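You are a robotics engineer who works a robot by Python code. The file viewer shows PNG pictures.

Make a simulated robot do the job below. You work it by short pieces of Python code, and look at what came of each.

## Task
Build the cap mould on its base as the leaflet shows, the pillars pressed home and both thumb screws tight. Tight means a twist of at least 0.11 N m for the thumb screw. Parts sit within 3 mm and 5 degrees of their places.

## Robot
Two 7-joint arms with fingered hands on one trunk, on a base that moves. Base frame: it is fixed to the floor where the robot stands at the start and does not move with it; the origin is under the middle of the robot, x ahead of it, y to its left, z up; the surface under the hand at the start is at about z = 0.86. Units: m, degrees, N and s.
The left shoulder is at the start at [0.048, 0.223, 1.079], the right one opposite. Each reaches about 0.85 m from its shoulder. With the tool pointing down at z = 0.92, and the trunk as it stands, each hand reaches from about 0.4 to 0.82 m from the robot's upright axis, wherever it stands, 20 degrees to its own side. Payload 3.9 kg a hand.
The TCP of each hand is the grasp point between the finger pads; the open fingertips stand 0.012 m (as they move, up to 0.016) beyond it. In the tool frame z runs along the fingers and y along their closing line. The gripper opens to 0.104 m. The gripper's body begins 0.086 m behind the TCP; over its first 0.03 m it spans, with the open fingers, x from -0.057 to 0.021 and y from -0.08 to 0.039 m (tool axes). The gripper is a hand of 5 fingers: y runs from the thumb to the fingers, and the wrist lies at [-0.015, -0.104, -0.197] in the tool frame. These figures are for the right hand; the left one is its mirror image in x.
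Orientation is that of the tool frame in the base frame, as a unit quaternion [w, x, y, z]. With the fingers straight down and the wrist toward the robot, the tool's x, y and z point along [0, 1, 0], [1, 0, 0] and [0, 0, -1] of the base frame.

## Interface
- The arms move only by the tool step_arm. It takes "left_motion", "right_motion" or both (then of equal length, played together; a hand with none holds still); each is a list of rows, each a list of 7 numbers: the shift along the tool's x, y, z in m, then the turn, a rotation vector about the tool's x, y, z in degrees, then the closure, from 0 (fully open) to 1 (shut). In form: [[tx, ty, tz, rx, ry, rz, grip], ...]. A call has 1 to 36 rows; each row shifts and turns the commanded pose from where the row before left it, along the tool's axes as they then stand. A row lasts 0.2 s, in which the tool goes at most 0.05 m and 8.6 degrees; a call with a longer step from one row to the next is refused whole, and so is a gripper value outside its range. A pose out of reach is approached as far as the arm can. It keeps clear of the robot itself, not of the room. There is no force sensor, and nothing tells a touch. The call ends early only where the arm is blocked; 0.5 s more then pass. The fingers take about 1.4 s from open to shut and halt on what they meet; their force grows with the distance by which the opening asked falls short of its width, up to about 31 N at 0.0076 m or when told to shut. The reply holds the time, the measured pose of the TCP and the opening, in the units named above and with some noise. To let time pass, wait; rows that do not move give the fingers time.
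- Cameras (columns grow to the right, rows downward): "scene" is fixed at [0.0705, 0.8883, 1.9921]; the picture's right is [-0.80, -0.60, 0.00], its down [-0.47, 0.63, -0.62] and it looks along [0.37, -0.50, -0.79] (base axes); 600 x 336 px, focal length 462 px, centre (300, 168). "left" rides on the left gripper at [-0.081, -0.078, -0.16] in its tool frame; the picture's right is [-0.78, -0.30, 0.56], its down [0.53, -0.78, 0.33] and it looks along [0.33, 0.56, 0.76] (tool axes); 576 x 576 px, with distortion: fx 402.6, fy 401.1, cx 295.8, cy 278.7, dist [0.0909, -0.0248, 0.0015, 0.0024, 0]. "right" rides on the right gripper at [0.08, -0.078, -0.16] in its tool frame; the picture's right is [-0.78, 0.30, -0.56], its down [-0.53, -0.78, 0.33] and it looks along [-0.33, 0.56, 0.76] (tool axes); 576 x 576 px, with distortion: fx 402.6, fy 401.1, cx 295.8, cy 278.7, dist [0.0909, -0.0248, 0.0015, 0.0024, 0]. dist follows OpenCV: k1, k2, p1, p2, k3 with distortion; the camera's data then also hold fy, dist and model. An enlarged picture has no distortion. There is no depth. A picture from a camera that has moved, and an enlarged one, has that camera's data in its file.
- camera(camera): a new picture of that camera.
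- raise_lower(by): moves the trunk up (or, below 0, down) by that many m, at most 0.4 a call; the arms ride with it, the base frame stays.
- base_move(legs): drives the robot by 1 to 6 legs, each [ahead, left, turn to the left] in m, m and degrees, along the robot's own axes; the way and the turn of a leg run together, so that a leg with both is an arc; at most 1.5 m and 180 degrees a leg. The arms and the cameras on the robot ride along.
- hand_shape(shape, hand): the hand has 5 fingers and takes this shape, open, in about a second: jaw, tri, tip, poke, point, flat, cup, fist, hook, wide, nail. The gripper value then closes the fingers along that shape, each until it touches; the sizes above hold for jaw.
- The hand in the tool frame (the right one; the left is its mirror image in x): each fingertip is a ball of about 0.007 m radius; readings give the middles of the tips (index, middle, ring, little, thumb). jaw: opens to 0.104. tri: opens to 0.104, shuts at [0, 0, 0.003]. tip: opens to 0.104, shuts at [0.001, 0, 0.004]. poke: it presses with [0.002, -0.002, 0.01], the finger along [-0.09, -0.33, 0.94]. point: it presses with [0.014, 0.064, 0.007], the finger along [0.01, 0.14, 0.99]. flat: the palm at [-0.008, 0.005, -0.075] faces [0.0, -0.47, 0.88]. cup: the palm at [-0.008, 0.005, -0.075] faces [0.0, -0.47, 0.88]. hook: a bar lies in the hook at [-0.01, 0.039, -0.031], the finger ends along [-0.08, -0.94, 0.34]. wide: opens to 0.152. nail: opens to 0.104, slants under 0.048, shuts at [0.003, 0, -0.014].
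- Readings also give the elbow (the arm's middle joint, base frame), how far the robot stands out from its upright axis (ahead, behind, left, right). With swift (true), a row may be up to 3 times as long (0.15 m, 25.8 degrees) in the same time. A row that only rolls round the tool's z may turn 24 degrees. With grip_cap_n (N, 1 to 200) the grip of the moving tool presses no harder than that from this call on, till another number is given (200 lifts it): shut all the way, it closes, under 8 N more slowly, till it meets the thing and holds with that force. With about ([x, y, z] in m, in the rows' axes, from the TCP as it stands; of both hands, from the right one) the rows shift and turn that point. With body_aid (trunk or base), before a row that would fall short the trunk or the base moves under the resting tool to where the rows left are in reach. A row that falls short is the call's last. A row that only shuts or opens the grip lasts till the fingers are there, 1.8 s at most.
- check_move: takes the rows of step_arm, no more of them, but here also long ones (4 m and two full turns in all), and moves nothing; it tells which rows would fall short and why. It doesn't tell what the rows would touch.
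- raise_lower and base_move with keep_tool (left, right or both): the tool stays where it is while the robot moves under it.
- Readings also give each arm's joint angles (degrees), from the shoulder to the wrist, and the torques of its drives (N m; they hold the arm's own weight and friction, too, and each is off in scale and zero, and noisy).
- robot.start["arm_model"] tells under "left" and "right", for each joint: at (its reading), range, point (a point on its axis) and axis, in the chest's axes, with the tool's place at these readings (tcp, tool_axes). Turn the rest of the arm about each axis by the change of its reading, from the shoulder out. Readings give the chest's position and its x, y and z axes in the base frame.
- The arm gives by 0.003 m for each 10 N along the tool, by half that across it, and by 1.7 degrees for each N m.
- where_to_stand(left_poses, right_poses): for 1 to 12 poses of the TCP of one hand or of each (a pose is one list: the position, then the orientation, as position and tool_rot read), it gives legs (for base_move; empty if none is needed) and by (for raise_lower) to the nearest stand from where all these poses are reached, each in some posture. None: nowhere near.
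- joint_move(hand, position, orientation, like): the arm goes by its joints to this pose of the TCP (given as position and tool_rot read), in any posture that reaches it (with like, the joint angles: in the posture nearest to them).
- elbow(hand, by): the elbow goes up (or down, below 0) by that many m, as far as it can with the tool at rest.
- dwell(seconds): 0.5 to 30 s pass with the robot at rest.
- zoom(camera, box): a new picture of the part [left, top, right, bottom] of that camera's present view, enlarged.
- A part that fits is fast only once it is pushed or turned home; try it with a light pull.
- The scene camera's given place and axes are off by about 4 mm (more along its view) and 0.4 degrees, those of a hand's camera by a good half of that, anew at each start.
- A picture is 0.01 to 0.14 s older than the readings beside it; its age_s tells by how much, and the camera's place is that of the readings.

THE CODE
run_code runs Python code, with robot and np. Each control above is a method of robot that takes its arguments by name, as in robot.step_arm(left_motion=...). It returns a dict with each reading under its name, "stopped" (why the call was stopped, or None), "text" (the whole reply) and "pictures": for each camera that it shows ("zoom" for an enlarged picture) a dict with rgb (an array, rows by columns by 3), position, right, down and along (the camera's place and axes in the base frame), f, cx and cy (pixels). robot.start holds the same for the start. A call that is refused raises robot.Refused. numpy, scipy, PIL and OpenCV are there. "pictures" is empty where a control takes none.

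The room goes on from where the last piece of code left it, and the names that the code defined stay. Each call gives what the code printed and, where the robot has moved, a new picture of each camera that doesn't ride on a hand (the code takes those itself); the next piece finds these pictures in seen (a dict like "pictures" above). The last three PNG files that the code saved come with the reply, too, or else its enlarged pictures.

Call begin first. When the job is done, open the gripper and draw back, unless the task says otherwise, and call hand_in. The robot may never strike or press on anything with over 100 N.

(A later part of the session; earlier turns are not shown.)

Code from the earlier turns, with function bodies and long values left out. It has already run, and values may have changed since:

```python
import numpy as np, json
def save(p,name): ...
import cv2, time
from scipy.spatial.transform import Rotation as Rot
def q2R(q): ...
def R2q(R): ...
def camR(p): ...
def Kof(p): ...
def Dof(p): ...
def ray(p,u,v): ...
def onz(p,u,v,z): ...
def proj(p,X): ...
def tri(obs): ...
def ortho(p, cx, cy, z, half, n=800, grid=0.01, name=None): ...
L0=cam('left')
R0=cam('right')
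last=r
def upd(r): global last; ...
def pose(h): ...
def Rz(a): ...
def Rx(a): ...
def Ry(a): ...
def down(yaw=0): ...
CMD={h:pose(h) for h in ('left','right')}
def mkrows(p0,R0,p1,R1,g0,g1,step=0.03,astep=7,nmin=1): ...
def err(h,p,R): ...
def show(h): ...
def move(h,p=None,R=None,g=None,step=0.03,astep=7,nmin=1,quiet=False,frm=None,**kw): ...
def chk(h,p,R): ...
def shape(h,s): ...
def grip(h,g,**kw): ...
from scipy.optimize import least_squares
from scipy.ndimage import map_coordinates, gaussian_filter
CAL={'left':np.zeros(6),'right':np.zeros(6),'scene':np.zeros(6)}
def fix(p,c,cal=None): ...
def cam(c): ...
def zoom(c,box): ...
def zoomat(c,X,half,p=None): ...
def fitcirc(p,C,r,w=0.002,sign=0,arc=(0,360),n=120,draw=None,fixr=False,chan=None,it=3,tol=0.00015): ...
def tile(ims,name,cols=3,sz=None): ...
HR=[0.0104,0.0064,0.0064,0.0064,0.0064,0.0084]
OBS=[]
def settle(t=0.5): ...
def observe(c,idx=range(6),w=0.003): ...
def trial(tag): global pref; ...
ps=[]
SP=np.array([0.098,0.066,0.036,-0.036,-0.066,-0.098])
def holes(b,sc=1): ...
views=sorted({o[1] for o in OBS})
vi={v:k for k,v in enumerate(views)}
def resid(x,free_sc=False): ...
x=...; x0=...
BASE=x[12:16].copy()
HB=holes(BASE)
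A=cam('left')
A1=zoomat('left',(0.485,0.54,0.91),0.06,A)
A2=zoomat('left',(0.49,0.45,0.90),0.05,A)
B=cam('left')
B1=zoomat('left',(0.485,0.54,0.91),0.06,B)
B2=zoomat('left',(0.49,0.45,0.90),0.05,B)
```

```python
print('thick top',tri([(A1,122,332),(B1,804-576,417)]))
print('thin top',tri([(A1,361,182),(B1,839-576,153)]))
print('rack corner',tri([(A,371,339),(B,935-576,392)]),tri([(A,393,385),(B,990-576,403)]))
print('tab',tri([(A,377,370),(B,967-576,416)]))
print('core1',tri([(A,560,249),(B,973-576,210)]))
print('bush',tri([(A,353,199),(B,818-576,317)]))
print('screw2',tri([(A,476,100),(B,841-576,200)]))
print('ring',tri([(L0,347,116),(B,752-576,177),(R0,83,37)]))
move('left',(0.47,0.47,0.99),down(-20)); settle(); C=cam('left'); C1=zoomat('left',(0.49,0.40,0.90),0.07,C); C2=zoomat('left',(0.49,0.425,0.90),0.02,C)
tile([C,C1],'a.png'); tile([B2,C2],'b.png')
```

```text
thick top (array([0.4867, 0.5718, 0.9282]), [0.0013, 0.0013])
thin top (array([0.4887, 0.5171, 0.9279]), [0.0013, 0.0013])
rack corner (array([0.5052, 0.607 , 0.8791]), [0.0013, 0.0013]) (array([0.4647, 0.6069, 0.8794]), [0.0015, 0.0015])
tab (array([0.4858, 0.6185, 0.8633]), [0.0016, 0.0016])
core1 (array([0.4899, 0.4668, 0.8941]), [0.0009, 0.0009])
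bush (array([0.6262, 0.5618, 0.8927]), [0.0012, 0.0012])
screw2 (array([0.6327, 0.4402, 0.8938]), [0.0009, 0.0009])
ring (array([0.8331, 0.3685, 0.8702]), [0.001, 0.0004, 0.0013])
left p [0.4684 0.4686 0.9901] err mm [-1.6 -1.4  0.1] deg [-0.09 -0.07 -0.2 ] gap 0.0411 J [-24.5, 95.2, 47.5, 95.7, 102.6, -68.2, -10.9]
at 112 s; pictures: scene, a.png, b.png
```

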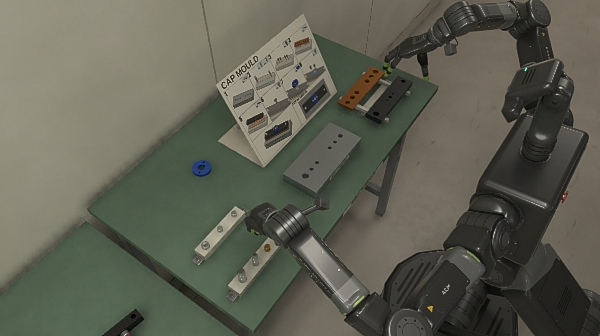

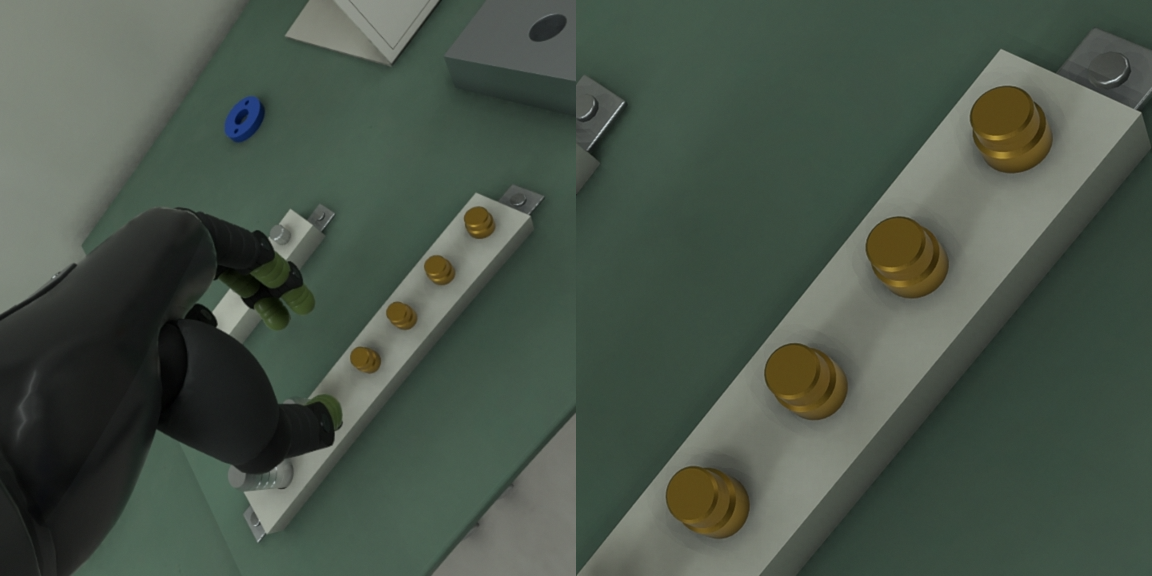

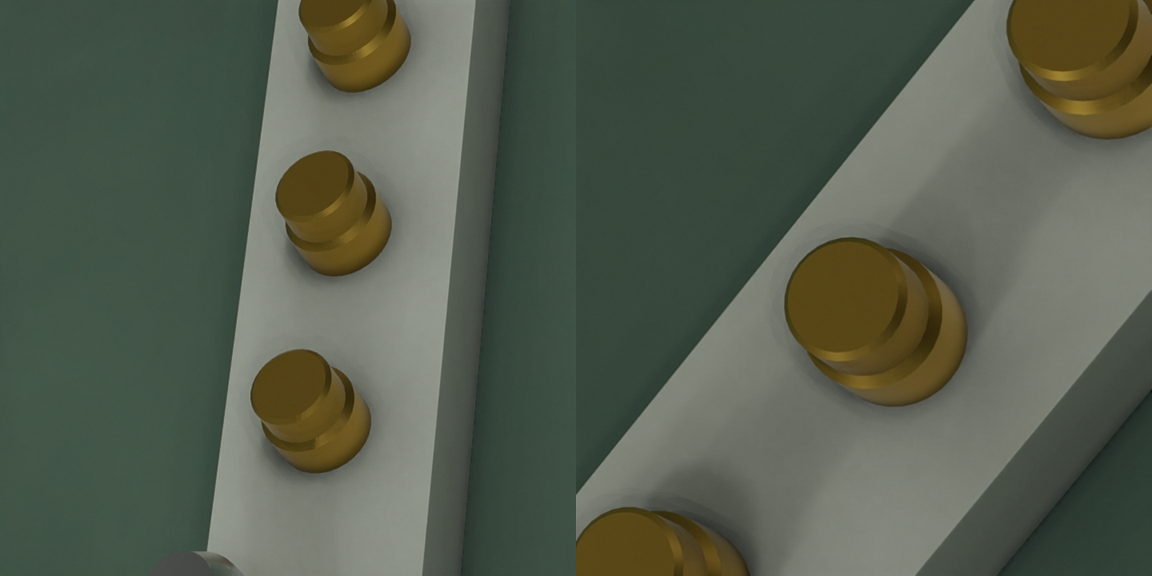

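```python
MS={'left':[],'right':[]}
MP={'left':np.array([-0.081,-0.078,-0.16]),'right':np.array([0.08,-0.078,-0.16])}
def cam(c):
    p=fix(robot.camera(camera=c)['pictures'][c],c)
    if c in MS:
        t,R=pose(c); pos,Cr=p['raw']; MS[c].append((tuple(np.round(t,3)),R.T@(pos-t),Cr@R))
    return p
def mountR(c):
    M=np.mean([m[2] for m in {m[0]:m for m in MS[c]}.values()],0); U,_,Vt=np.linalg.svd(M); return U@Vt
def tcp_of(p):
    c=p['cam']; pos,Cr=p['raw']; R=Cr.T@mountR(c); return pos-R@MP[c],R
def circ(p,C,r,w=0.003,**kw):
    d=np.array(p['rgb']).copy(); o=fitcirc(p,C,r,w,draw=d,**kw); return o,d
for nm,X,r0 in (('thick',(0.4867,0.5718,0.928),0.0063),('thin',(0.4887,0.5171,0.928),0.005)):
    for p in (A1,B1): print(nm,circ(p,X,r0)[0])
for y in (0.4668,0.427,0.387,0.347):
    print('core',circ(C1,(0.49+(0.4668-y)*0.032,y,0.894),0.007,0.004)[0])
grip('left',0.55)
move('left',(0.487,0.572,0.99),down(-20),quiet=True); cam('left')
move('left',(0.487,0.572,0.955),down(-20)); settle(); p=cam('left'); z=zoomat('left',(0.487,0.572,0.93),0.04,p)
o,d=circ(z,(0.4867,0.5718,0.928),0.0063); print(o, tcp_of(p)[0], pose('left')[0])
tile([p,d],'a.png')
```

```text
thick (array([0.4882, 0.5725, 0.928 ]), np.float64(0.007503031618683188), np.float64(0.9416666666666667))
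thick (array([0.4857, 0.5717, 0.928 ]), np.float64(0.007464660629686918), np.float64(0.975))
thin (array([0.49  , 0.5174, 0.928 ]), np.float64(0.0055077585475421945), np.float64(0.9333333333333333))
thin (array([0.4875, 0.5169, 0.928 ]), np.float64(0.005483322493565794), np.float64(0.8833333333333333))
core (array([0.4931, 0.4679, 0.894 ]), np.float64(0.0073484127849945385), np.float64(0.8166666666666667))
core (array([0.4905, 0.4273, 0.894 ]), np.float64(0.008332914185667907), np.float64(0.65))
core (array([0.4957, 0.387 , 0.894 ]), np.float64(0.007331083517669961), np.float64(0.725))
core (array([0.4969, 0.3466, 0.894 ]), np.float64(0.0073466786240029185), np.float64(0.8083333333333333))
grip 0.55 gap 0.0455 [[-0.0091, 0.0297, 0.0043], [0.0092, 0.0298, 0.0041], [0.0255, -0.0077, -0.0543], [0.0358, -0.0079, -0.0616], [0.0003, -0.0307, 0.0026]]
left p [0.4855 0.57   0.9538] err mm [-1.5 -2.  -1.2] deg [-0.03 -0.16 -0.2 ] gap 0.0458 J [-31.3, 98.8, 43.5, 73.3, 115.4, -64.5, -34.5]
(array([0.4864, 0.5723, 0.928 ]), np.float64(0.007478129297081479), np.float64(0.9833333333333333)) [0.4843 0.572  0.953 ] [0.4859 0.5704 0.954 ]
at 116 s; pictures: scene, a.png
```

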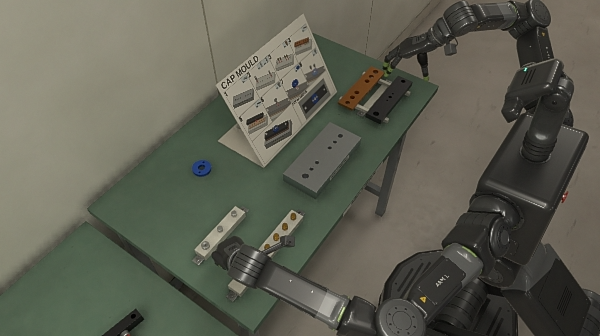

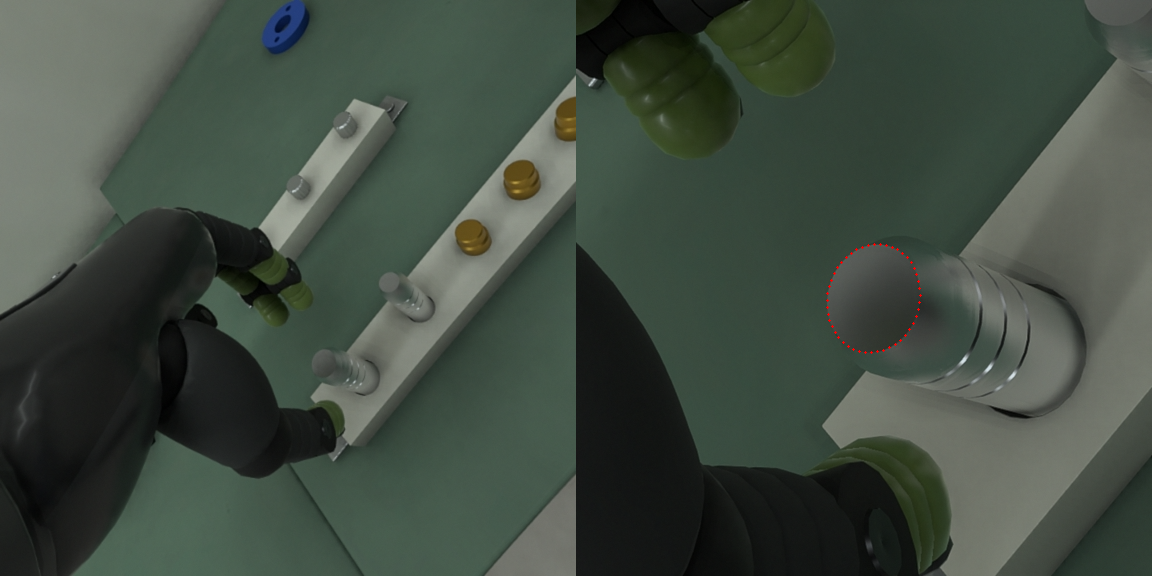

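```python
def rel(h,d,**kw): return move(h,CMD[h][0]+np.array(d,float),**kw)
move('left',(0.4885,0.5727,0.955),quiet=True)
move('left',(0.4885,0.5727,0.913),step=0.012); settle()
p=cam('left'); z0=zoomat('left',(0.487,0.572,0.91),0.04,p)
grip('left',1.0,grip_cap_n=10); settle(); p=cam('left'); z1=zoomat('left',(0.487,0.572,0.91),0.04,p)
o0,d0=circ(z0,(0.4867,0.5718,0.928),0.0075);o1,d1=circ(z1,(0.4867,0.5718,0.928),0.0075); print(o0,o1,tcp_of(z0)[0],tcp_of(z1)[0]); show('left'); print(last['left_fingertips'])
tile([d0,d1],'a.png')
```

```text
left p [0.4869 0.572  0.9115] err mm [-1.6 -0.7 -1.5] deg [-0.12 -0.23 -0.2 ] gap 0.0458 J [-35.5, 98.1, 41.2, 73.9, 117.7, -58.3, -37.2]
grip 1.0 gap 0.0101 [[-0.0081, 0.0112, 0.0039], [0.0095, 0.0101, 0.0049], [0.0252, -0.0072, -0.0605], [0.0357, -0.0078, -0.0654], [-0.0003, -0.0171, 0.0028]]
(array([0.4888, 0.5716, 0.928 ]), np.float64(0.007465572964088264), np.float64(1.0)) (array([0.4869, 0.5722, 0.928 ]), np.float64(0.007544905920671022), np.float64(0.9833333333333333)) [0.4886 0.5728 0.9107] [0.4888 0.5729 0.9109]
left p [0.487  0.572  0.9119] err mm [-1.5 -0.7 -1.1] deg [-0.03 -0.16 -0.2 ] gap 0.0098 J [-35.5, 98.1, 41.2, 73.9, 117.7, -58.3, -37.2]
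[[-0.0081, 0.0112, 0.0039], [0.0095, 0.0101, 0.0049], [0.0252, -0.0065, -0.0637], [0.0357, -0.0073, -0.069], [-0.0003, -0.0171, 0.0028]]
at 121 s; pictures: scene, a.png
```

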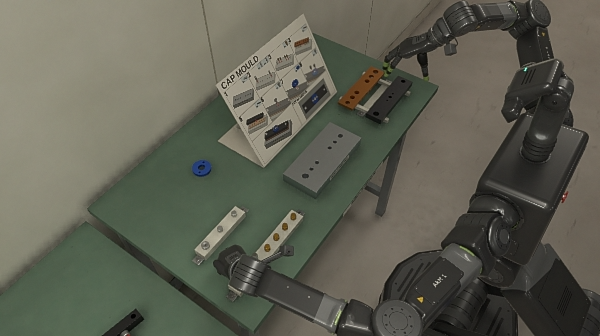

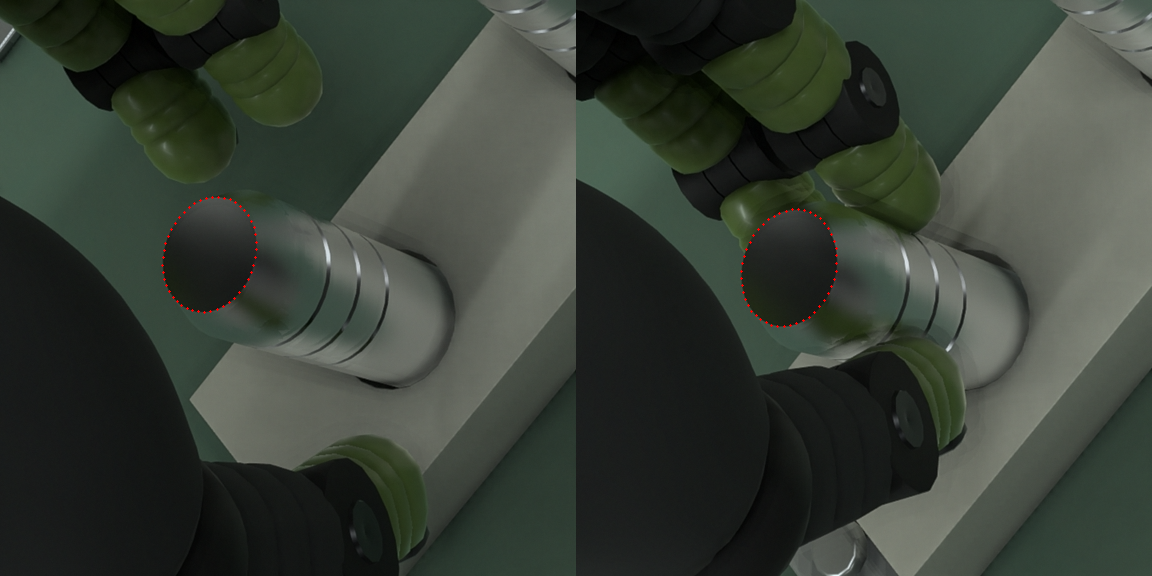

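```python
grip('left',0.6); settle()
def topinfo(r0=0.0075,X=(0.4875,0.572,0.928)):
    p=cam('left'); z=zoomat('left',(X[0],X[1],X[2]-0.018),0.04,p); o,d=circ(z,X,r0); t,R=tcp_of(z)
    Xc=z['position']+(o[0]-z['position'])*r0/o[1]
    print('top',o[0],'r %.5f inl %.2f'%(o[1],o[2]),'tool',R.T@(o[0]-t)*1000,'by radius',R.T@(Xc-t)*1000); return d
d0=topinfo()
rel('left',down(-20)@np.array([0.0003,0.0017,0])); settle(); d1=topinfo()
grip('left',1.0,grip_cap_n=10); settle(); d2=topinfo()
grip('left',1.0,grip_cap_n=200); settle(); d3=topinfo()
tile([d0,d1,d2,d3],'a.png',2)
```

```text
grip 0.6 gap 0.0401 [[-0.0084, 0.0282, 0.004], [0.0096, 0.0279, 0.0042], [0.0254, -0.0071, -0.0545], [0.0359, -0.0078, -0.062], [-0.0001, -0.0294, 0.0035]]
top [0.4882 0.5717 0.928 ] r 0.00746 inl 1.00 tool [ -1.2504   0.1124 -17.2983] by radius [ -0.8272   0.5171 -16.5491]
left p [0.4887 0.5712 0.9121] err mm [-1.5 -1.2 -0.9] deg [-0.03 -0.16 -0.2 ] gap 0.0401 J [-35.9, 98.5, 41.1, 73.5, 118.2, -58.1, -37.4]
top [0.4866 0.5709 0.928 ] r 0.00744 inl 1.00 tool [ -1.9362  -1.8077 -17.3399] by radius [ -1.3264  -1.234  -16.2513]
grip 1.0 gap 0.0098 [[-0.0099, 0.0104, 0.0053], [0.0085, 0.0111, 0.0044], [0.025, -0.0082, -0.0566], [0.0364, -0.0081, -0.0627], [-0.0006, -0.0171, 0.0032]]
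top [0.4874 0.5709 0.928 ] r 0.00746 inl 0.99 tool [ -1.8778  -0.8293 -17.2333] by radius [ -1.472   -0.4428 -16.5087]
grip 1.0 gap 0.0046 [[-0.0141, 0.0096, 0.0051], [0.0062, 0.0114, 0.0036], [0.025, -0.0037, -0.064], [0.037, -0.0055, -0.0708], [0.0003, -0.0141, 0.0024]]
top [0.4919 0.5716 0.928 ] r 0.00746 inl 0.96 tool [ -2.2573   2.8422 -15.4215] by radius [ -1.8522   3.2481 -14.6858]
at 127 s; pictures: scene, a.png
```

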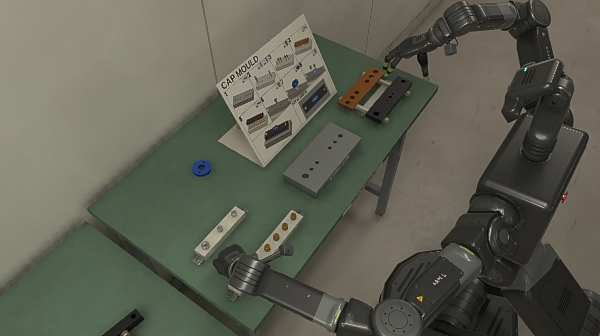

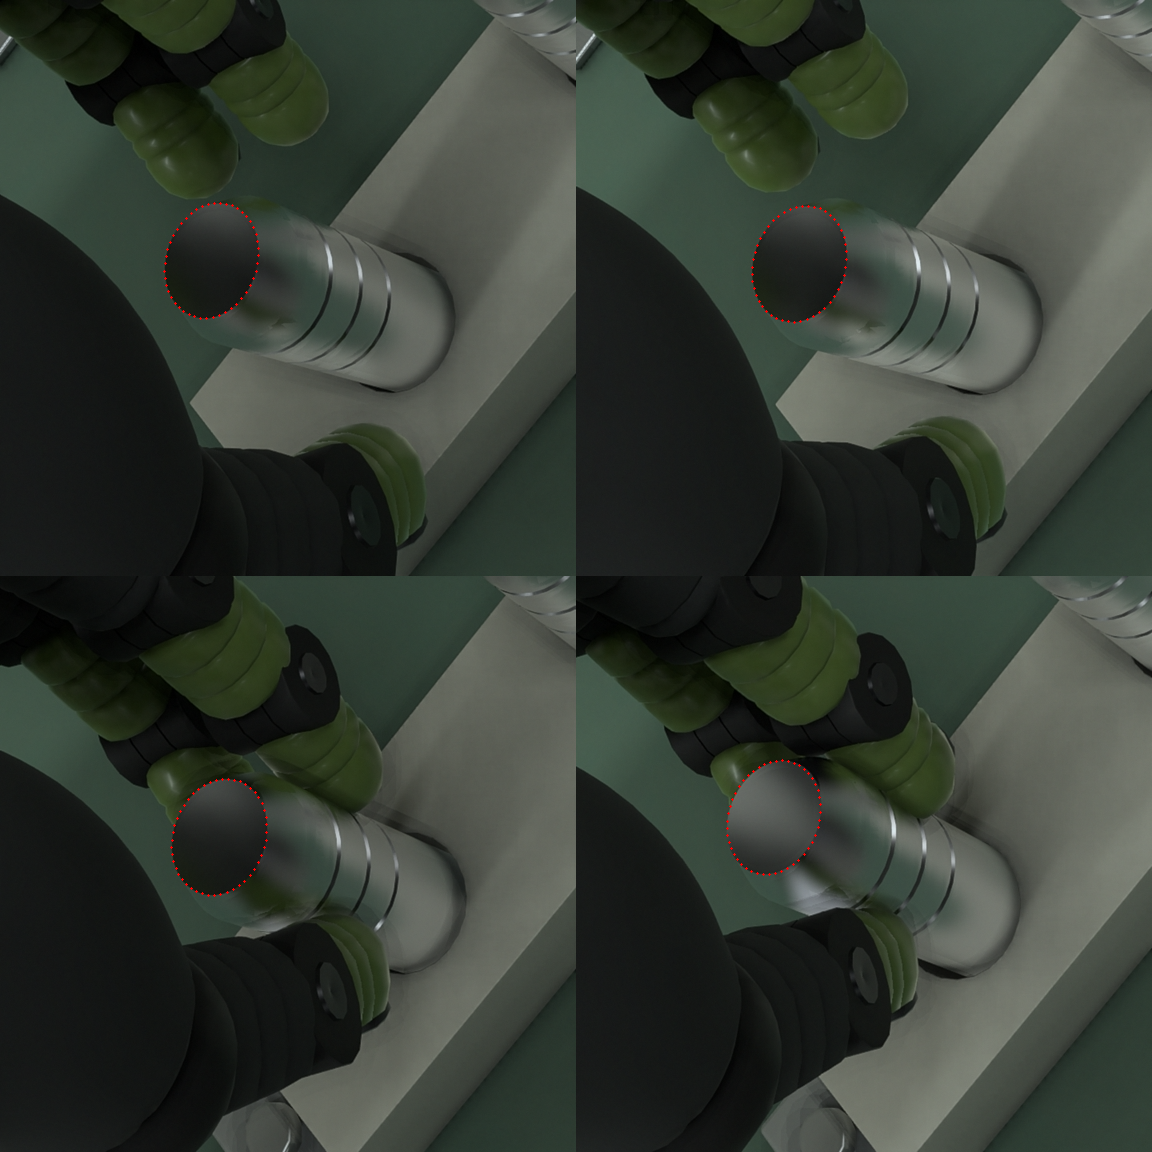

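```python
grip('left',0.6); settle()
rel('left',down(-20)@np.array([-0.0012,-0.0003,0])); settle(); d0=topinfo()
grip('left',1.0,grip_cap_n=10); settle(); d1=topinfo()
rel('left',(0,0,0.012),step=0.004); settle(); d2=topinfo(X=(0.4875,0.572,0.940))
rel('left',(0,0,0.03),step=0.006); settle(); d3=topinfo(X=(0.4875,0.572,0.970))
print(last['left_fingertips'])
tile([d0,d1,d2,d3],'a.png',2)
```

```text
grip 0.6 gap 0.0412 [[-0.0095, 0.0295, 0.0038], [0.0091, 0.0278, 0.004], [0.0251, -0.0073, -0.0549], [0.0361, -0.0079, -0.0618], [-0.0004, -0.0293, 0.0027]]
left p [0.4885 0.5712 0.9139] err mm [-1.  -0.2  0.9] deg [-0.12 -0.23 -0.36] gap 0.0412 J [-35.5, 98.2, 41.1, 74.1, 117.6, -58.1, -36.9]
top [0.4869 0.5701 0.928 ] r 0.00742 inl 1.00 tool [ -0.3582  -1.4911 -17.7338] by radius [  0.518   -0.6791 -16.204 ]
grip 1.0 gap 0.0112 [[-0.0087, 0.0101, 0.0038], [0.0082, 0.0109, 0.0047], [0.025, -0.007, -0.0572], [0.0365, -0.0084, -0.064], [0.0005, -0.0166, 0.0029]]
top [0.4876 0.5708 0.928 ] r 0.00741 inl 0.99 tool [  0.494   -1.2273 -17.8303] by radius [  1.5121  -0.29   -16.0718]
left p [0.4885 0.5709 0.9248] err mm [-1.  -0.5 -0.2] deg [-0.12 -0.23 -0.36] gap 0.0106 J [-34.0, 98.5, 41.5, 73.8, 117.1, -59.9, -36.3]
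top [0.487  0.5723 0.94  ] r 0.00740 inl 0.99 tool [  0.8227  -1.3773 -17.1489] by radius [  1.9253  -0.3687 -15.2434]
left p [0.4893 0.5718 0.9545] err mm [-0.2  0.4 -0.5] deg [-0.12 -0.23 -0.36] gap 0.009 J [-31.1, 99.7, 42.7, 72.4, 116.5, -64.1, -35.0]
top [0.4867 0.5725 0.97  ] r 0.00741 inl 0.99 tool [  0.4256  -2.0037 -17.864 ] by radius [  1.4539  -1.0662 -16.0868]
[[-0.0093, 0.0088, 0.0037], [0.0087, 0.011, 0.0041], [0.0249, -0.0037, -0.066], [0.0373, -0.0054, -0.0709], [0.0005, -0.0166, 0.0029]]
at 137 s; pictures: scene, a.png
```

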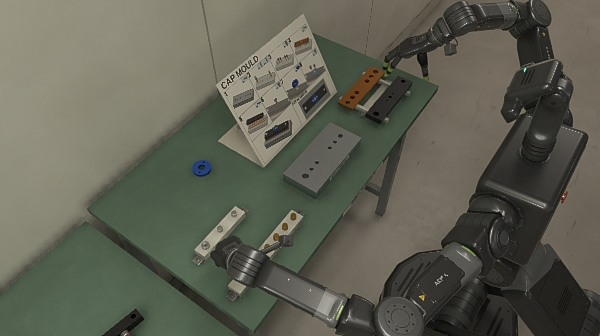

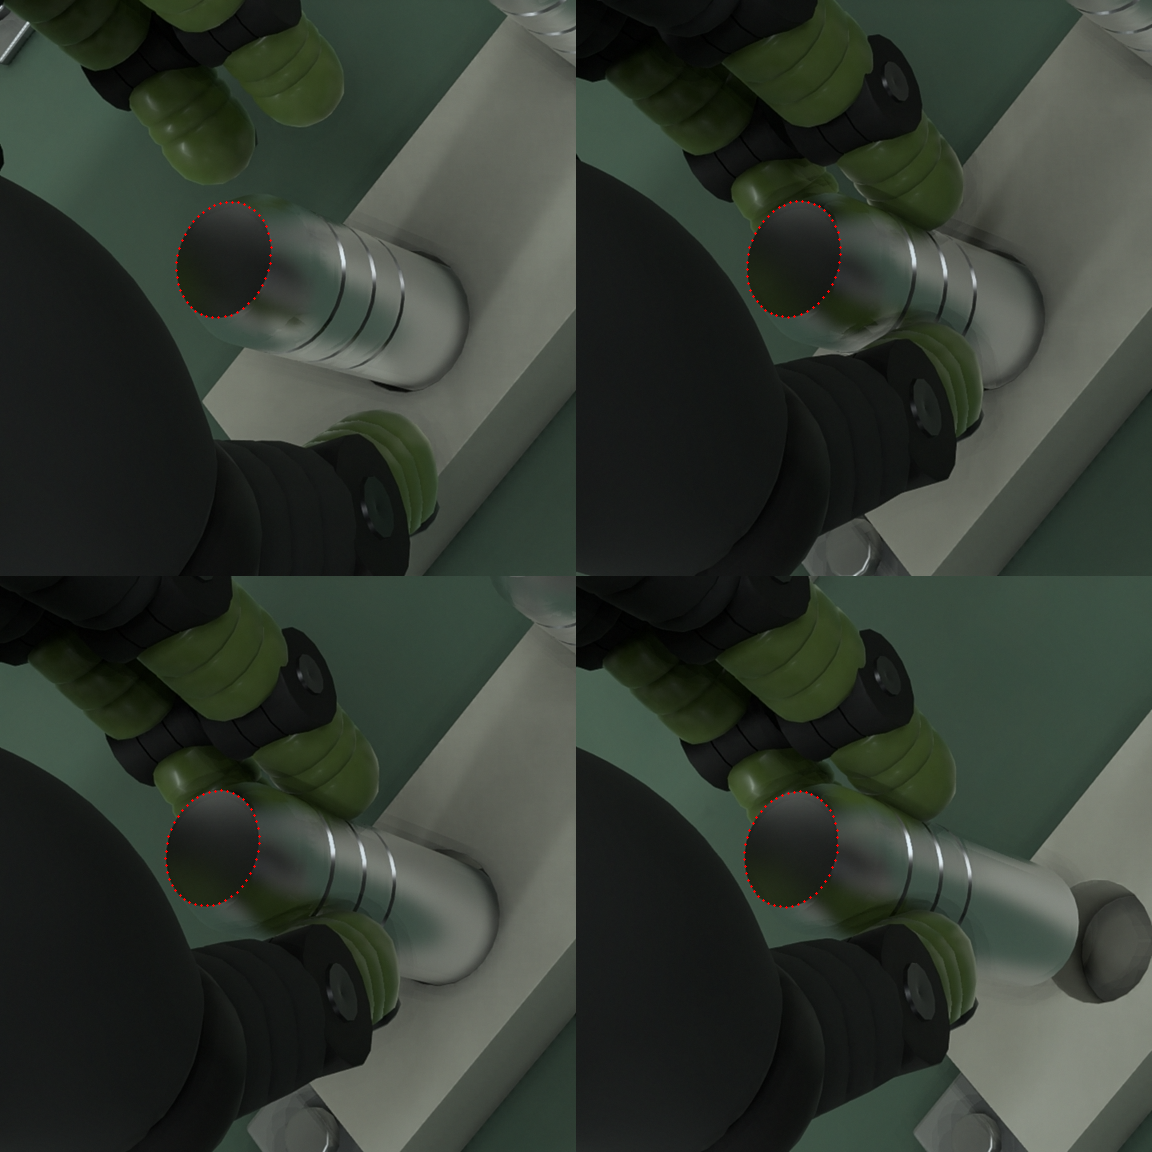

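```python
rel('left',(0,0,0.05),step=0.015,quiet=True)
move('left',(0.5495,0.2175,1.0),down(-40),step=0.025)
move('left',(0.5495,0.2175,0.962),step=0.01)
def predict(h,P,R,X):
    C=mountR(h)@R.T; pos=np.array(P)+R@MP[h]
    p={'position':pos,'right':C[0],'down':C[1],'along':C[2],'f':402.,'cx':296,'cy':279}
    return pos,proj(p,X)
for yaw,pit in [(50,-25),(65,-25),(80,-25),(65,-40),(80,-40)]:
    R=down(yaw)@Rx(pit)
    for cp in [(0.50,-0.08,1.06)]:
        P=np.array(cp)-R@MP['right']; print(yaw,pit,P,predict('right',P,R,HB[[0,5]])[1].round().tolist(),chk('right',P,R)[:120])
```

```text
left p [0.5486 0.2155 1.0008] err mm [-0.9 -2.   0.8] deg [ 0.41 -0.06  0.16] gap 0.0095 J [-37.6, 131.8, 49.8, 96.4, 119.9, -46.7, -4.8]
left p [0.5484 0.2179 0.9609] err mm [-1.1  0.4 -1.1] deg [ 0.3  -0.11  0.16] gap 0.0095 J [-40.5, 131.0, 47.5, 98.7, 116.8, -41.6, -3.8]
numpy/_core/fromnumeric.py:3860: RuntimeWarning: Mean of empty slice.
  return _methods._mean(a, axis=axis, dtype=dtype,
numpy/_core/_methods.py:144: RuntimeWarning: invalid value encountered in scalar divide
  ret = ret.dtype.type(ret / rcount)
Traceback (most recent call last):
  File "code23", line 12, in <module>
    P=np.array(cp)-R@MP['right']; print(yaw,pit,P,predict('right',P,R,HB[[0,5]])[1].round().tolist(),chk('right',P,R)[:120])
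                                                  ~~~~~~~^^^^^^^^^^^^^^^^^^^^^^^
  File "code23", line 6, in predict
    C=mountR(h)@R.T; pos=np.array(P)+R@MP[h]
      ~~~~~~^^^
  File "code19", line 10, in mountR
    M=np.mean([m[2] for m in {m[0]:m for m in MS[c]}.values()],0); U,_,Vt=np.linalg.svd(M); return U@Vt
                                                                          ~~~~~~~~~~~~~^^^
numpy.linalg.LinAlgError: 0-dimensional array given. Array must be at least two-dimensional
at 144 s; pictures: scene
```

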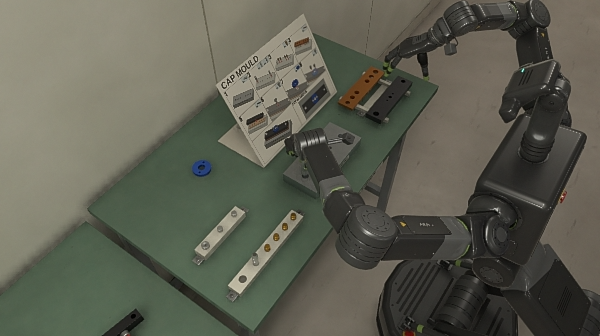

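```python
cam('right')
for yaw,pit in [(50,-25),(65,-25),(80,-25),(65,-40),(80,-40)]:
    R=down(yaw)@Rx(pit)
    for cp in [(0.50,-0.08,1.06)]:
        P=np.array(cp)-R@MP['right']; print(yaw,pit,P,predict('right',P,R,HB[[0,5]])[1].round().tolist(),chk('right',P,R)[:120])
p=cam('left'); z=zoomat('left',(0.548,0.2164,0.92),0.05,p); tile([p,z],'a.png')
```

```text
50 -25 [ 0.6502 -0.0255  0.948 ] [[-67.0, 69.0], [1.0, 350.0]] right hand would fall short: row 3 (row 3: joint 7 at its end (1 is at the shoulder); short by 0.024 m and 3.0 degrees; 
65 -25 [0.631  0.0115 0.948 ] [[76.0, 135.0], [76.0, 380.0]] right hand would fall short: row 3 (row 3: joint 7 at its end (1 is at the shoulder); short by 0.083 m and 15.0 degrees;
80 -25 [0.6028 0.0423 0.948 ] [[176.0, 194.0], [133.0, 419.0]] right hand would fall short: row 3, 4 (row 3: joint 7 at its end (1 is at the shoulder); short by 0.057 m and 12.0 degre
65 -40 [0.6412 0.0336 0.9876] [[0.0, 235.0], [-13.0, 514.0]] right hand would fall short: row 3 (row 3: joint 7 at its end (1 is at the shoulder); short by 0.083 m and 16.0 degrees;
80 -40 [0.607  0.0662 0.9876] [[111.0, 288.0], [60.0, 555.0]] right hand would fall short: row 3, 4 (row 3: joint 7 at its end (1 is at the shoulder); short by 0.052 m and 12.0 degre
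at 144 s; pictures: scene, a.png
```

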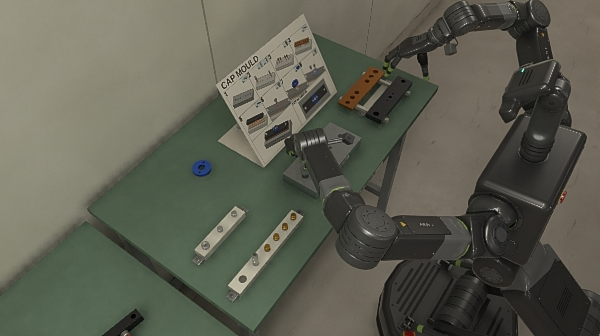

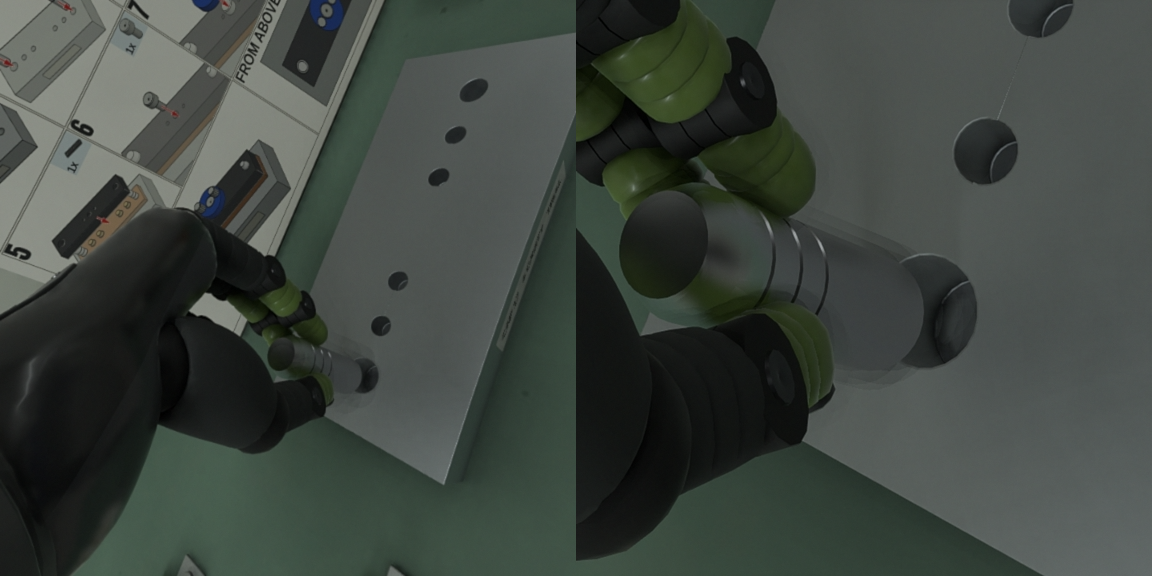

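```python
AM=robot.start['arm_model']
def chest(): return np.array(last['chest position']),np.array(last['chest axes']).T
def fk(h,q,full=False,ch=None):
    m=AM[h]; T=np.eye(4); pts=[]
    for a,p,d in zip(m['axis'],m['point'],np.radians(np.array(q)-m['at'])):
        a=np.array(a)/np.linalg.norm(a); p=np.array(p); pts.append(T[:3,:3]@p+T[:3,3])
        K=np.array([[0,-a[2],a[1]],[a[2],0,-a[0]],[-a[1],a[0],0]]); R=np.eye(3)+np.sin(d)*K+(1-np.cos(d))*K@K
        M=np.eye(4); M[:3,:3]=R; M[:3,3]=p-R@p; T=T@M
    c,Rc=chest() if ch is None else ch
    P=c+Rc@(T[:3,:3]@np.array(m['tcp'])+T[:3,3]); R=Rc@T[:3,:3]@np.array(m['tool_axes']).T
    return (P,R,np.array([c+Rc@p for p in pts])) if full else (P,R)
for h in ('left','right'):
    P,R=fk(h,last[h+'_joint angles']); print(P-pose(h)[0],np.degrees(Rot.from_matrix(R@pose(h)[1].T).as_rotvec()))
def ik(h,P,R,q0,wq=0.0005,ch=None):
    rg=np.array(AM[h]['range']); q0=np.clip(q0,rg[:,0]+1.1,rg[:,1]-1.1)
    def f(q):
        p,r=fk(h,q,ch=ch); return np.r_[(p-P)*100,Rot.from_matrix(r@R.T).as_rotvec()*30,(q-q0)*wq]
    s=least_squares(f,q0,bounds=(rg[:,0]+1,rg[:,1]-1),max_nfev=60); return s.x,np.linalg.norm(s.fun[:6])
def iks(h,P,R,n=25,ch=None):
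    rg=np.array(AM[h]['range']); rng=np.random.default_rng(1); out=[]
    for i in range(n):
        q,e=ik(h,np.array(P),R,rg[:,0]+rng.random(7)*(rg[:,1]-rg[:,0]),ch=ch)
        if e<0.05: out.append((round(float(np.minimum(q-rg[:,0],rg[:,1]-q).min())),q.round().tolist(),fk(h,q,True,ch)[2][3].round(2).tolist()))
    return sorted(out,reverse=True)
R=down(80)@Rx(-30); P=np.array((0.48,-0.12,1.08))-R@MP['right']; print(P,predict('right',P,R,HB[[0,5]]))
for o in iks('right',P,R): print(o)
```

```text
[-0.0009 -0.0021  0.0025] [0.0889 0.1072 0.0213]
[-0.0011 -0.0016  0.0013] [0.1274 0.0794 0.0032]
[0.5844 0.0114 0.9804] (array([ 0.48, -0.12,  1.08]), array([[169.4321, 230.4412],
       [145.8424, 416.2396]]))
(47, [107.0, 31.0, -100.0, 77.0, -25.0, 39.0, 115.0], [0.34, -0.38, 1.11])
(45, [108.0, 31.0, -102.0, 77.0, -22.0, 39.0, 113.0], [0.34, -0.38, 1.12])
(42, [93.0, 31.0, -77.0, 77.0, -51.0, 47.0, 130.0], [0.34, -0.38, 1.05])
(37, [86.0, 28.0, -64.0, 77.0, -63.0, 53.0, 135.0], [0.34, -0.36, 1.02])
(36, [113.0, 29.0, -111.0, 77.0, -10.0, 37.0, 106.0], [0.34, -0.37, 1.14])
(33, [115.0, 29.0, -114.0, 77.0, -5.0, 37.0, 102.0], [0.34, -0.37, 1.15])
(33, [76.0, 22.0, -46.0, 77.0, -79.0, 64.0, 139.0], [0.34, -0.34, 0.97])
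(29, [66.0, 6.0, -17.0, 77.0, -103.0, 84.0, 139.0], [0.34, -0.25, 0.92])
(4, [130.0, 18.0, -143.0, 77.0, -142.0, -42.0, -105.0], [0.33, -0.32, 1.22])
(4, [124.0, 24.0, -131.0, 77.0, -160.0, -38.0, -94.0], [0.33, -0.34, 1.19])
at 144 s; pictures: none, as the robot has not moved
```

```python
def jpath(h,q1,n=9):
    q0=np.array(last[h+'_joint angles'])
    for t in np.linspace(0,1,n):
        P,R,pts=fk(h,q0+(np.array(q1)-q0)*t,True); print('  tcp',P.round(2),'cam',(P+R@MP[h]).round(2),'wrist',pts[5].round(2),'elbow',pts[3].round(2))
def jmove(h,P,R,like=None):
    kw={} if like is None else {'like':[float(v) for v in like]}
    r=upd(robot.joint_move(hand=h,position=[float(v) for v in P],orientation=[float(v) for v in R2q(R)],**kw)); CMD[h]=(np.array(P,float),R.copy()); show(h); return r
RV=down(80)@Rx(-30)
move('right',(0.38,-0.28,1.18),down(25))
q1,e=ik('right',np.array((0.48,-0.15,1.15)),RV,[107,31,-100,77,-25,39,115]); print(q1,e); jpath('right',q1)
```

```text
right p [ 0.3796 -0.2817  1.1809] err mm [-0.4 -1.7  0.9] deg [ 0.13 -0.22  0.16] gap 0.1038 J [139.2, 67.3, -77.0, 107.6, -70.2, 97.2, -156.1]
[128.0852  56.9956 -96.6356  91.248  -25.1227  59.5997 130.1244] 2.6993177522109487e-05
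  tcp [ 0.38 -0.29  1.18] cam [ 0.27 -0.25  1.34] wrist [ 0.29 -0.35  1.38] elbow [ 0.16 -0.52  1.17]
  tcp [ 0.39 -0.24  1.18] cam [ 0.34 -0.24  1.37] wrist [ 0.31 -0.34  1.37] elbow [ 0.16 -0.52  1.17]
  tcp [ 0.41 -0.2   1.2 ] cam [ 0.41 -0.27  1.38] wrist [ 0.34 -0.34  1.36] elbow [ 0.17 -0.51  1.17]
  tcp [ 0.44 -0.19  1.21] cam [ 0.46 -0.31  1.35] wrist [ 0.36 -0.34  1.35] elbow [ 0.18 -0.51  1.17]
  tcp [ 0.47 -0.18  1.2 ] cam [ 0.48 -0.35  1.29] wrist [ 0.38 -0.34  1.33] elbow [ 0.19 -0.51  1.17]
  tcp [ 0.49 -0.18  1.19] cam [ 0.46 -0.37  1.23] wrist [ 0.4  -0.34  1.32] elbow [ 0.2  -0.5   1.17]
  tcp [ 0.49 -0.18  1.17] cam [ 0.41 -0.35  1.2 ] wrist [ 0.42 -0.34  1.3 ] elbow [ 0.2  -0.5   1.17]
  tcp [ 0.49 -0.17  1.15] cam [ 0.38 -0.32  1.21] wrist [ 0.44 -0.34  1.29] elbow [ 0.21 -0.5   1.17]
  tcp [ 0.48 -0.15  1.15] cam [ 0.38 -0.28  1.25] wrist [ 0.46 -0.34  1.27] elbow [ 0.22 -0.49  1.17]
at 146 s; pictures: scene
```

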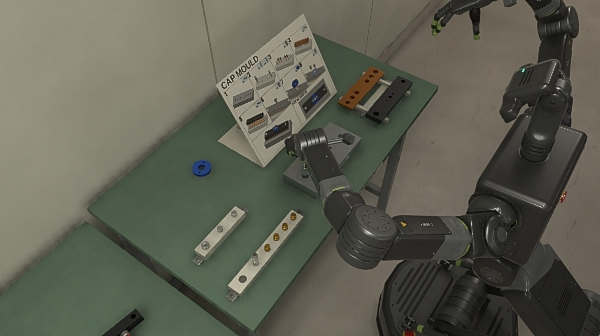

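```python
jmove('right',(0.48,-0.15,1.15),RV,q1)
shape('right','fist'); grip('right',1.0)
PV=np.array((0.5844,0.0,0.985))
print(chk('right',PV,RV)[:200])
move('right',(0.57,-0.03,1.03),RV,quiet=True); move('right',PV,RV); settle()
p=cam('right'); z=zoomat('right',(0.548,0.2164,0.93),0.05,p); tile([p,z],'a.png')
```

```text
right p [ 0.4788 -0.1504  1.1499] err mm [-1.2 -0.4 -0.1] deg [ 0.24 -0.13 -0.24] gap 0.1038 J [127.9, 57.8, -95.6, 91.7, -25.5, 59.9, 130.6]
fist [[0.0068, -0.0049, -0.0555], [-0.0109, -0.0083, -0.0526], [-0.0252, -0.0098, -0.0584], [-0.0382, -0.0125, -0.0607], [0.0208, 0.0219, -0.0195]] 0.0001
grip 1.0 gap 0.0001 [[0.0065, -0.0047, -0.0583], [-0.01, -0.0071, -0.0567], [-0.0256, -0.0097, -0.0623], [-0.0364, -0.0102, -0.0676], [0.019, 0.0177, -0.0188]]
every row is in reach
right fingertips at the last pose, as now bent (base frame): [[0.573, -0.032, 1.033], [0.588, -0.036, 1.031], [0.602, -0.043, 1.035], [0.614, -0.048, 1.038], [0.567, 0.009, 1.01]
right p [0.5834 0.0011 0.9851] err mm [-1.   1.1  0.1] deg [-0.08  0.09 -0.08] gap 0.0001 J [105.3, 33.0, -97.3, 77.5, -27.2, 40.8, 116.0]
at 158 s; pictures: scene, a.png
```

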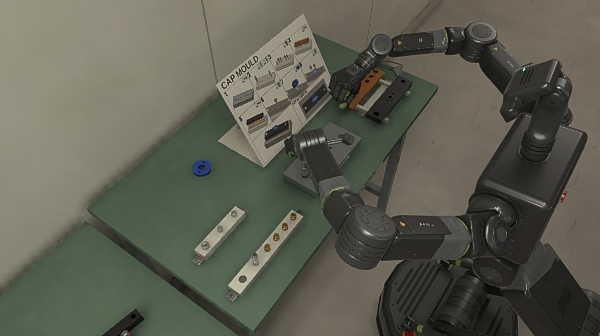

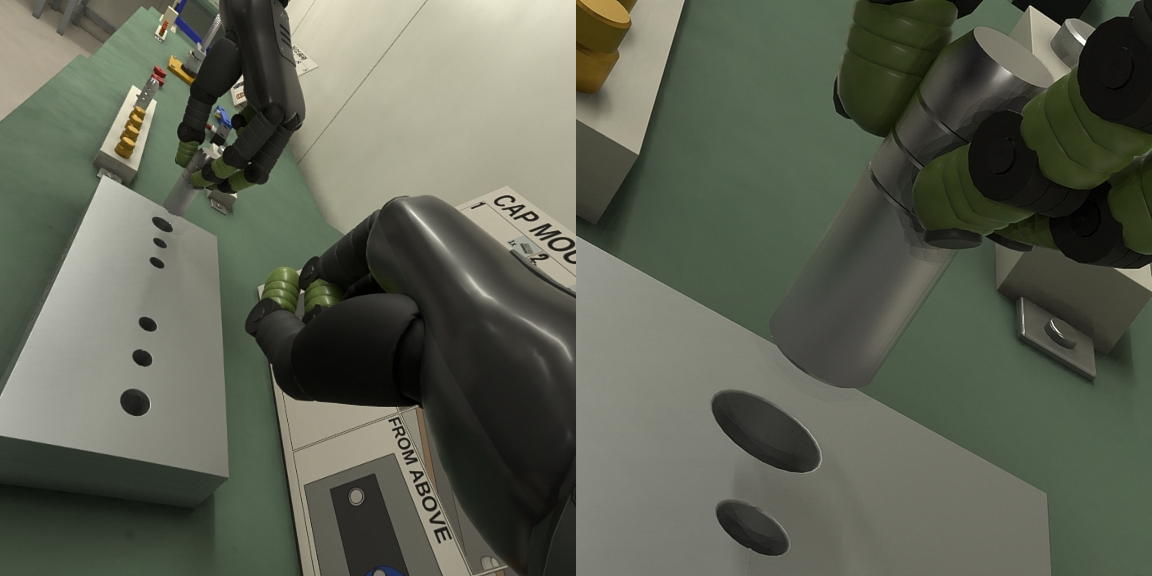

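```python
def anchor(c,idx=range(6),w=0.003,H=None,Rr=None,quiet=True):
    H=HB if H is None else H; Rr=HR if Rr is None else Rr
    p=cam(c); obs=[]
    for i in idx:
        z=zoomat(c,H[i],0.02,p)
        if z is None: continue
        C,r,inl=fitcirc(z,H[i],Rr[i],w,tol=0.0002)
        if inl>0.7 and abs(r-Rr[i])<0.0003: obs.append((i,z,proj(z,C)[0]))
    def f(v):
        res=[]
        for i,z,uv in obs:
            q=fix(z,c,CAL[c]+v); d=(H[i]-q['position'])@q['along']; res+=list((proj(q,H[i])[0]-uv)*d/q['f']/0.00004)
        return np.r_[res,v/np.array([.0007]*3+[.001]*3)]
    s=least_squares(f,np.zeros(6),x_scale=1e-3,loss='soft_l1',f_scale=2)
    if not quiet: print('anchor',c,[o[0] for o in obs],s.x[:3]*1000,np.degrees(s.x[3:]),'res',np.abs(s.fun[:-6]).max(initial=0)*0.04)
    return CAL[c]+s.x,p
def azoom(c,X,half,an):
    z=zoomat(c,X,half,an[1]); return fix(z,c,an[0])
def axisof(x): 
    a=np.array([x[3],x[4],1.]); return a/np.linalg.norm(a)
def samples(x,feats,p,scale_r=0):
    O=np.array(x[:3]); a=axisof(x); v=p['position']-O; vp=v-a*(v@a); D=np.linalg.norm(vp); e1=vp/D; e2=np.cross(a,e1)
    P=[];T=[]
    for ft in feats:
        if ft[0]=='sil':
            _,s0,s1,r=ft[:4]; sides=ft[4] if len(ft)>4 else (1,-1); r=r+scale_r; cs=r/D; sn=np.sqrt(1-cs*cs)
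            for sg in sides:
                for s in np.linspace(s0,s1,24): P.append(O+a*s+r*(cs*e1+sg*sn*e2)); T.append(a)
        else:
            _,s,r,a0,a1=ft
            for t in np.radians(np.linspace(a0,a1,max(8,int((a1-a0)/6)))):
                P.append(O+a*s+r*(np.cos(t)*e1+np.sin(t)*e2)); T.append(-np.sin(t)*e1+np.cos(t)*e2)
    return np.array(P),np.array(T)
def edges(p,P,T,w):
    if '_g' not in p: p['_g']=gaussian_filter(np.asarray(p['rgb'],float),(1,1,0))
    img=p['_g']; uv=proj(p,P); t=proj(p,P+T*1e-4)-uv; t/=np.linalg.norm(t,axis=1)[:,None]+1e-12; n=np.c_[-t[:,1],t[:,0]]
    mpp=((P-p['position'])@p['along'])/p['f']; s=np.linspace(-1,1,61); off=(w/mpp)[:,None]*s
    v=0
    for k in (-3,-1.5,0,1.5,3):
        q=uv[:,None,:]+off[...,None]*n[:,None,:]+k*t[:,None,:]
        v=v+np.stack([map_coordinates(img[...,ch],[q[...,1],q[...,0]],order=1,mode='nearest') for ch in range(3)],-1)/5
    v=np.log(v+15)
    g=np.linalg.norm(np.gradient(gaussian_filter(v,(0,1,0)),axis=1),axis=2)*(1-0.4*s**2)
    j=g[:,1:-1].argmax(1)+1; ii=np.arange(len(P)); a,b,c=g[ii,j-1],g[ii,j],g[ii,j+1]; dj=np.clip(0.5*(a-c)/(a-2*b+c-1e-12),-1,1)
    o=(w/mpp)*(-1+(j+dj)/30); H,W=img.shape[:2]
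    ok=(uv[:,0]>3)&(uv[:,0]<W-3)&(uv[:,1]>3)&(uv[:,1]<H-3)
    return uv+o[:,None]*n,n,mpp,ok
def modelfit(views,x0,sampler=samples,ws=(0.003,0.0015,0.0007,0.0004),prior=(0.004,0.004,0.004,0.1,0.1),quiet=False):
    x=np.array(x0,float); xp=x.copy(); prior=np.array(prior)
    for w in ws:
        E=[edges(p,*sampler(x,ft,p),w) for p,ft in views]; tol=max(w/8,0.00006)
        def f(y):
            res=[]
            for (p,ft),(q,n,mpp,ok) in zip(views,E):
                res.append((((proj(p,sampler(y,ft,p)[0])-q)*n).sum(1)*mpp/tol)[ok])
            return np.r_[np.concatenate(res),(y-xp)/prior]
        s=least_squares(f,x,loss='cauchy',x_scale=prior*0.1,max_nfev=25); x=s.x
    ims=[]; inl=[]
    for (p,ft),(q,n,mpp,ok) in zip(views,E):
        d=np.array(p['rgb']).copy(); uv=proj(p,sampler(x,ft,p)[0]); e=np.abs(((uv-q)*n).sum(1)*mpp); inl.append(round(float((e<0.00012).mean()),2))
        for (u,v),ee in zip(uv,e): cv2.circle(d,(int(round(u)),int(round(v))),1,(255,0,0) if ee<0.00012 else (0,120,255),-1)
        ims.append(d)
    if not quiet: print('fit',x[:3],'tilt deg',np.degrees(x[3:]).round(2),'inl',inl)
    return x,ims
aL=anchor('left',range(1,6),quiet=False); aR=anchor('right',quiet=False)
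zL=azoom('left',(0.548,0.2164,0.945),0.035,aL); zR=azoom('right',(0.548,0.2164,0.94),0.05,aR)
Ct,rt,_=fitcirc(zL,(0.5475,0.217,0.978),0.0075,0.004); print(Ct,rt,_)
print(tri([(zL,*proj(zL,Ct)[0]),(zR,*proj(zR,onz(fix(z,'right',aR[0]),1012-576,58,0.978))[0])]))
print(onz(fix(z,'right',aR[0]),822-576,352,0.914))
tile([zL,zR],'a.png')
```

```text
anchor left [1, 2, 3, 4, 5] [ 0.0724 -0.0285  0.182 ] [0.0234 0.0126 0.0205] res 0.04957498864269296
anchor right [0, 1, 2, 3, 4, 5] [-0.5966  0.5376  0.3151] [-0.0145 -0.0656 -0.0396] res 0.032285998951547955
[0.5462 0.2198 0.978 ] 0.007493999840831905 0.95
(array([0.5473, 0.2199, 0.9764]), [0.0001, 0.0001])
[0.5483 0.2161 0.914 ]
at 158 s; pictures: a.png
```

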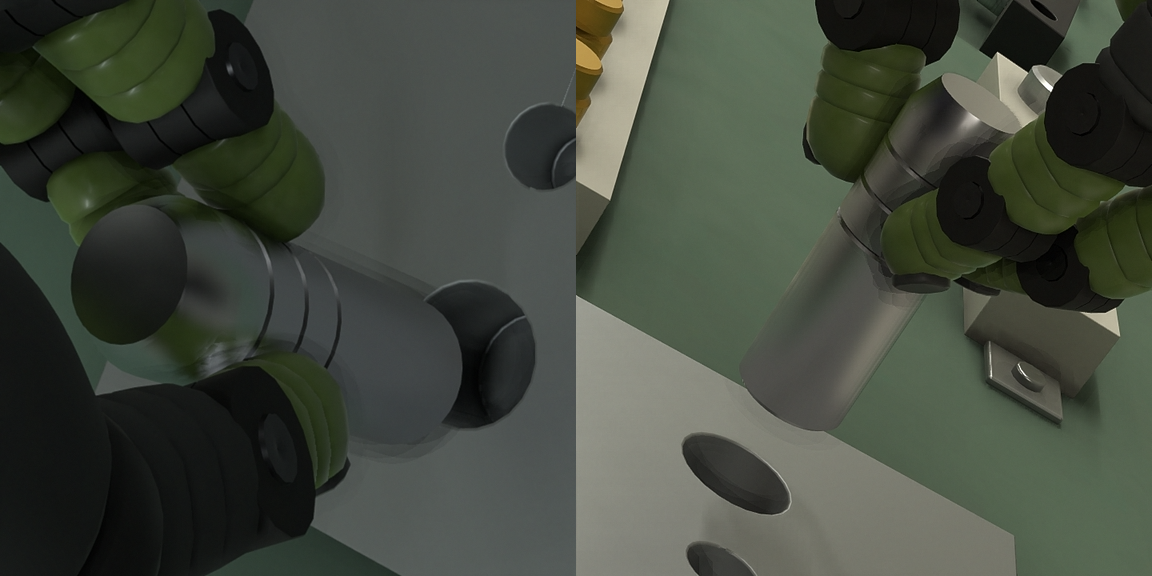

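```python
fL=[('circ',0,0.0075,0,360),('sil',-0.06,-0.035,0.01)]; fR=[('circ',0,0.0075,0,360),('sil',-0.06,-0.035,0.01)]
x,ims=modelfit([(zL,fL),(zR,fR)],[0.5473,0.2199,0.9764,-0.015,0.03])
def scan_s(x,p,r,srange,a0=-60,a1=60):
    out=[]
    for s in srange:
        P,T=samples(x,[('circ',s,r,a0,a1)],p); q,n,mpp,ok=edges(p,P,T,0.001); e=((proj(p,P)-q)*n).sum(1)*mpp; out.append((round(float(np.median(np.abs(e))*1000),3),round(float(s),5)))
    return sorted(out)[:3]
for p in (zL,zR): print(scan_s(x,p,0.01,np.arange(-0.068,-0.058,0.0001)))
tile(ims,'a.png')
save(azoom('right',x[:3]-0.062*axisof(x),0.015,aR),'b.png')
```

```text
fit [0.5472 0.2199 0.9767] tilt deg [-1.6  -1.51] inl [0.83, 0.81]
[(0.029, -0.0656), (0.045, -0.0655), (0.047, -0.0657)]
[(0.063, -0.0653), (0.112, -0.0652), (0.121, -0.0654)]
at 158 s; pictures: a.png, b.png
```

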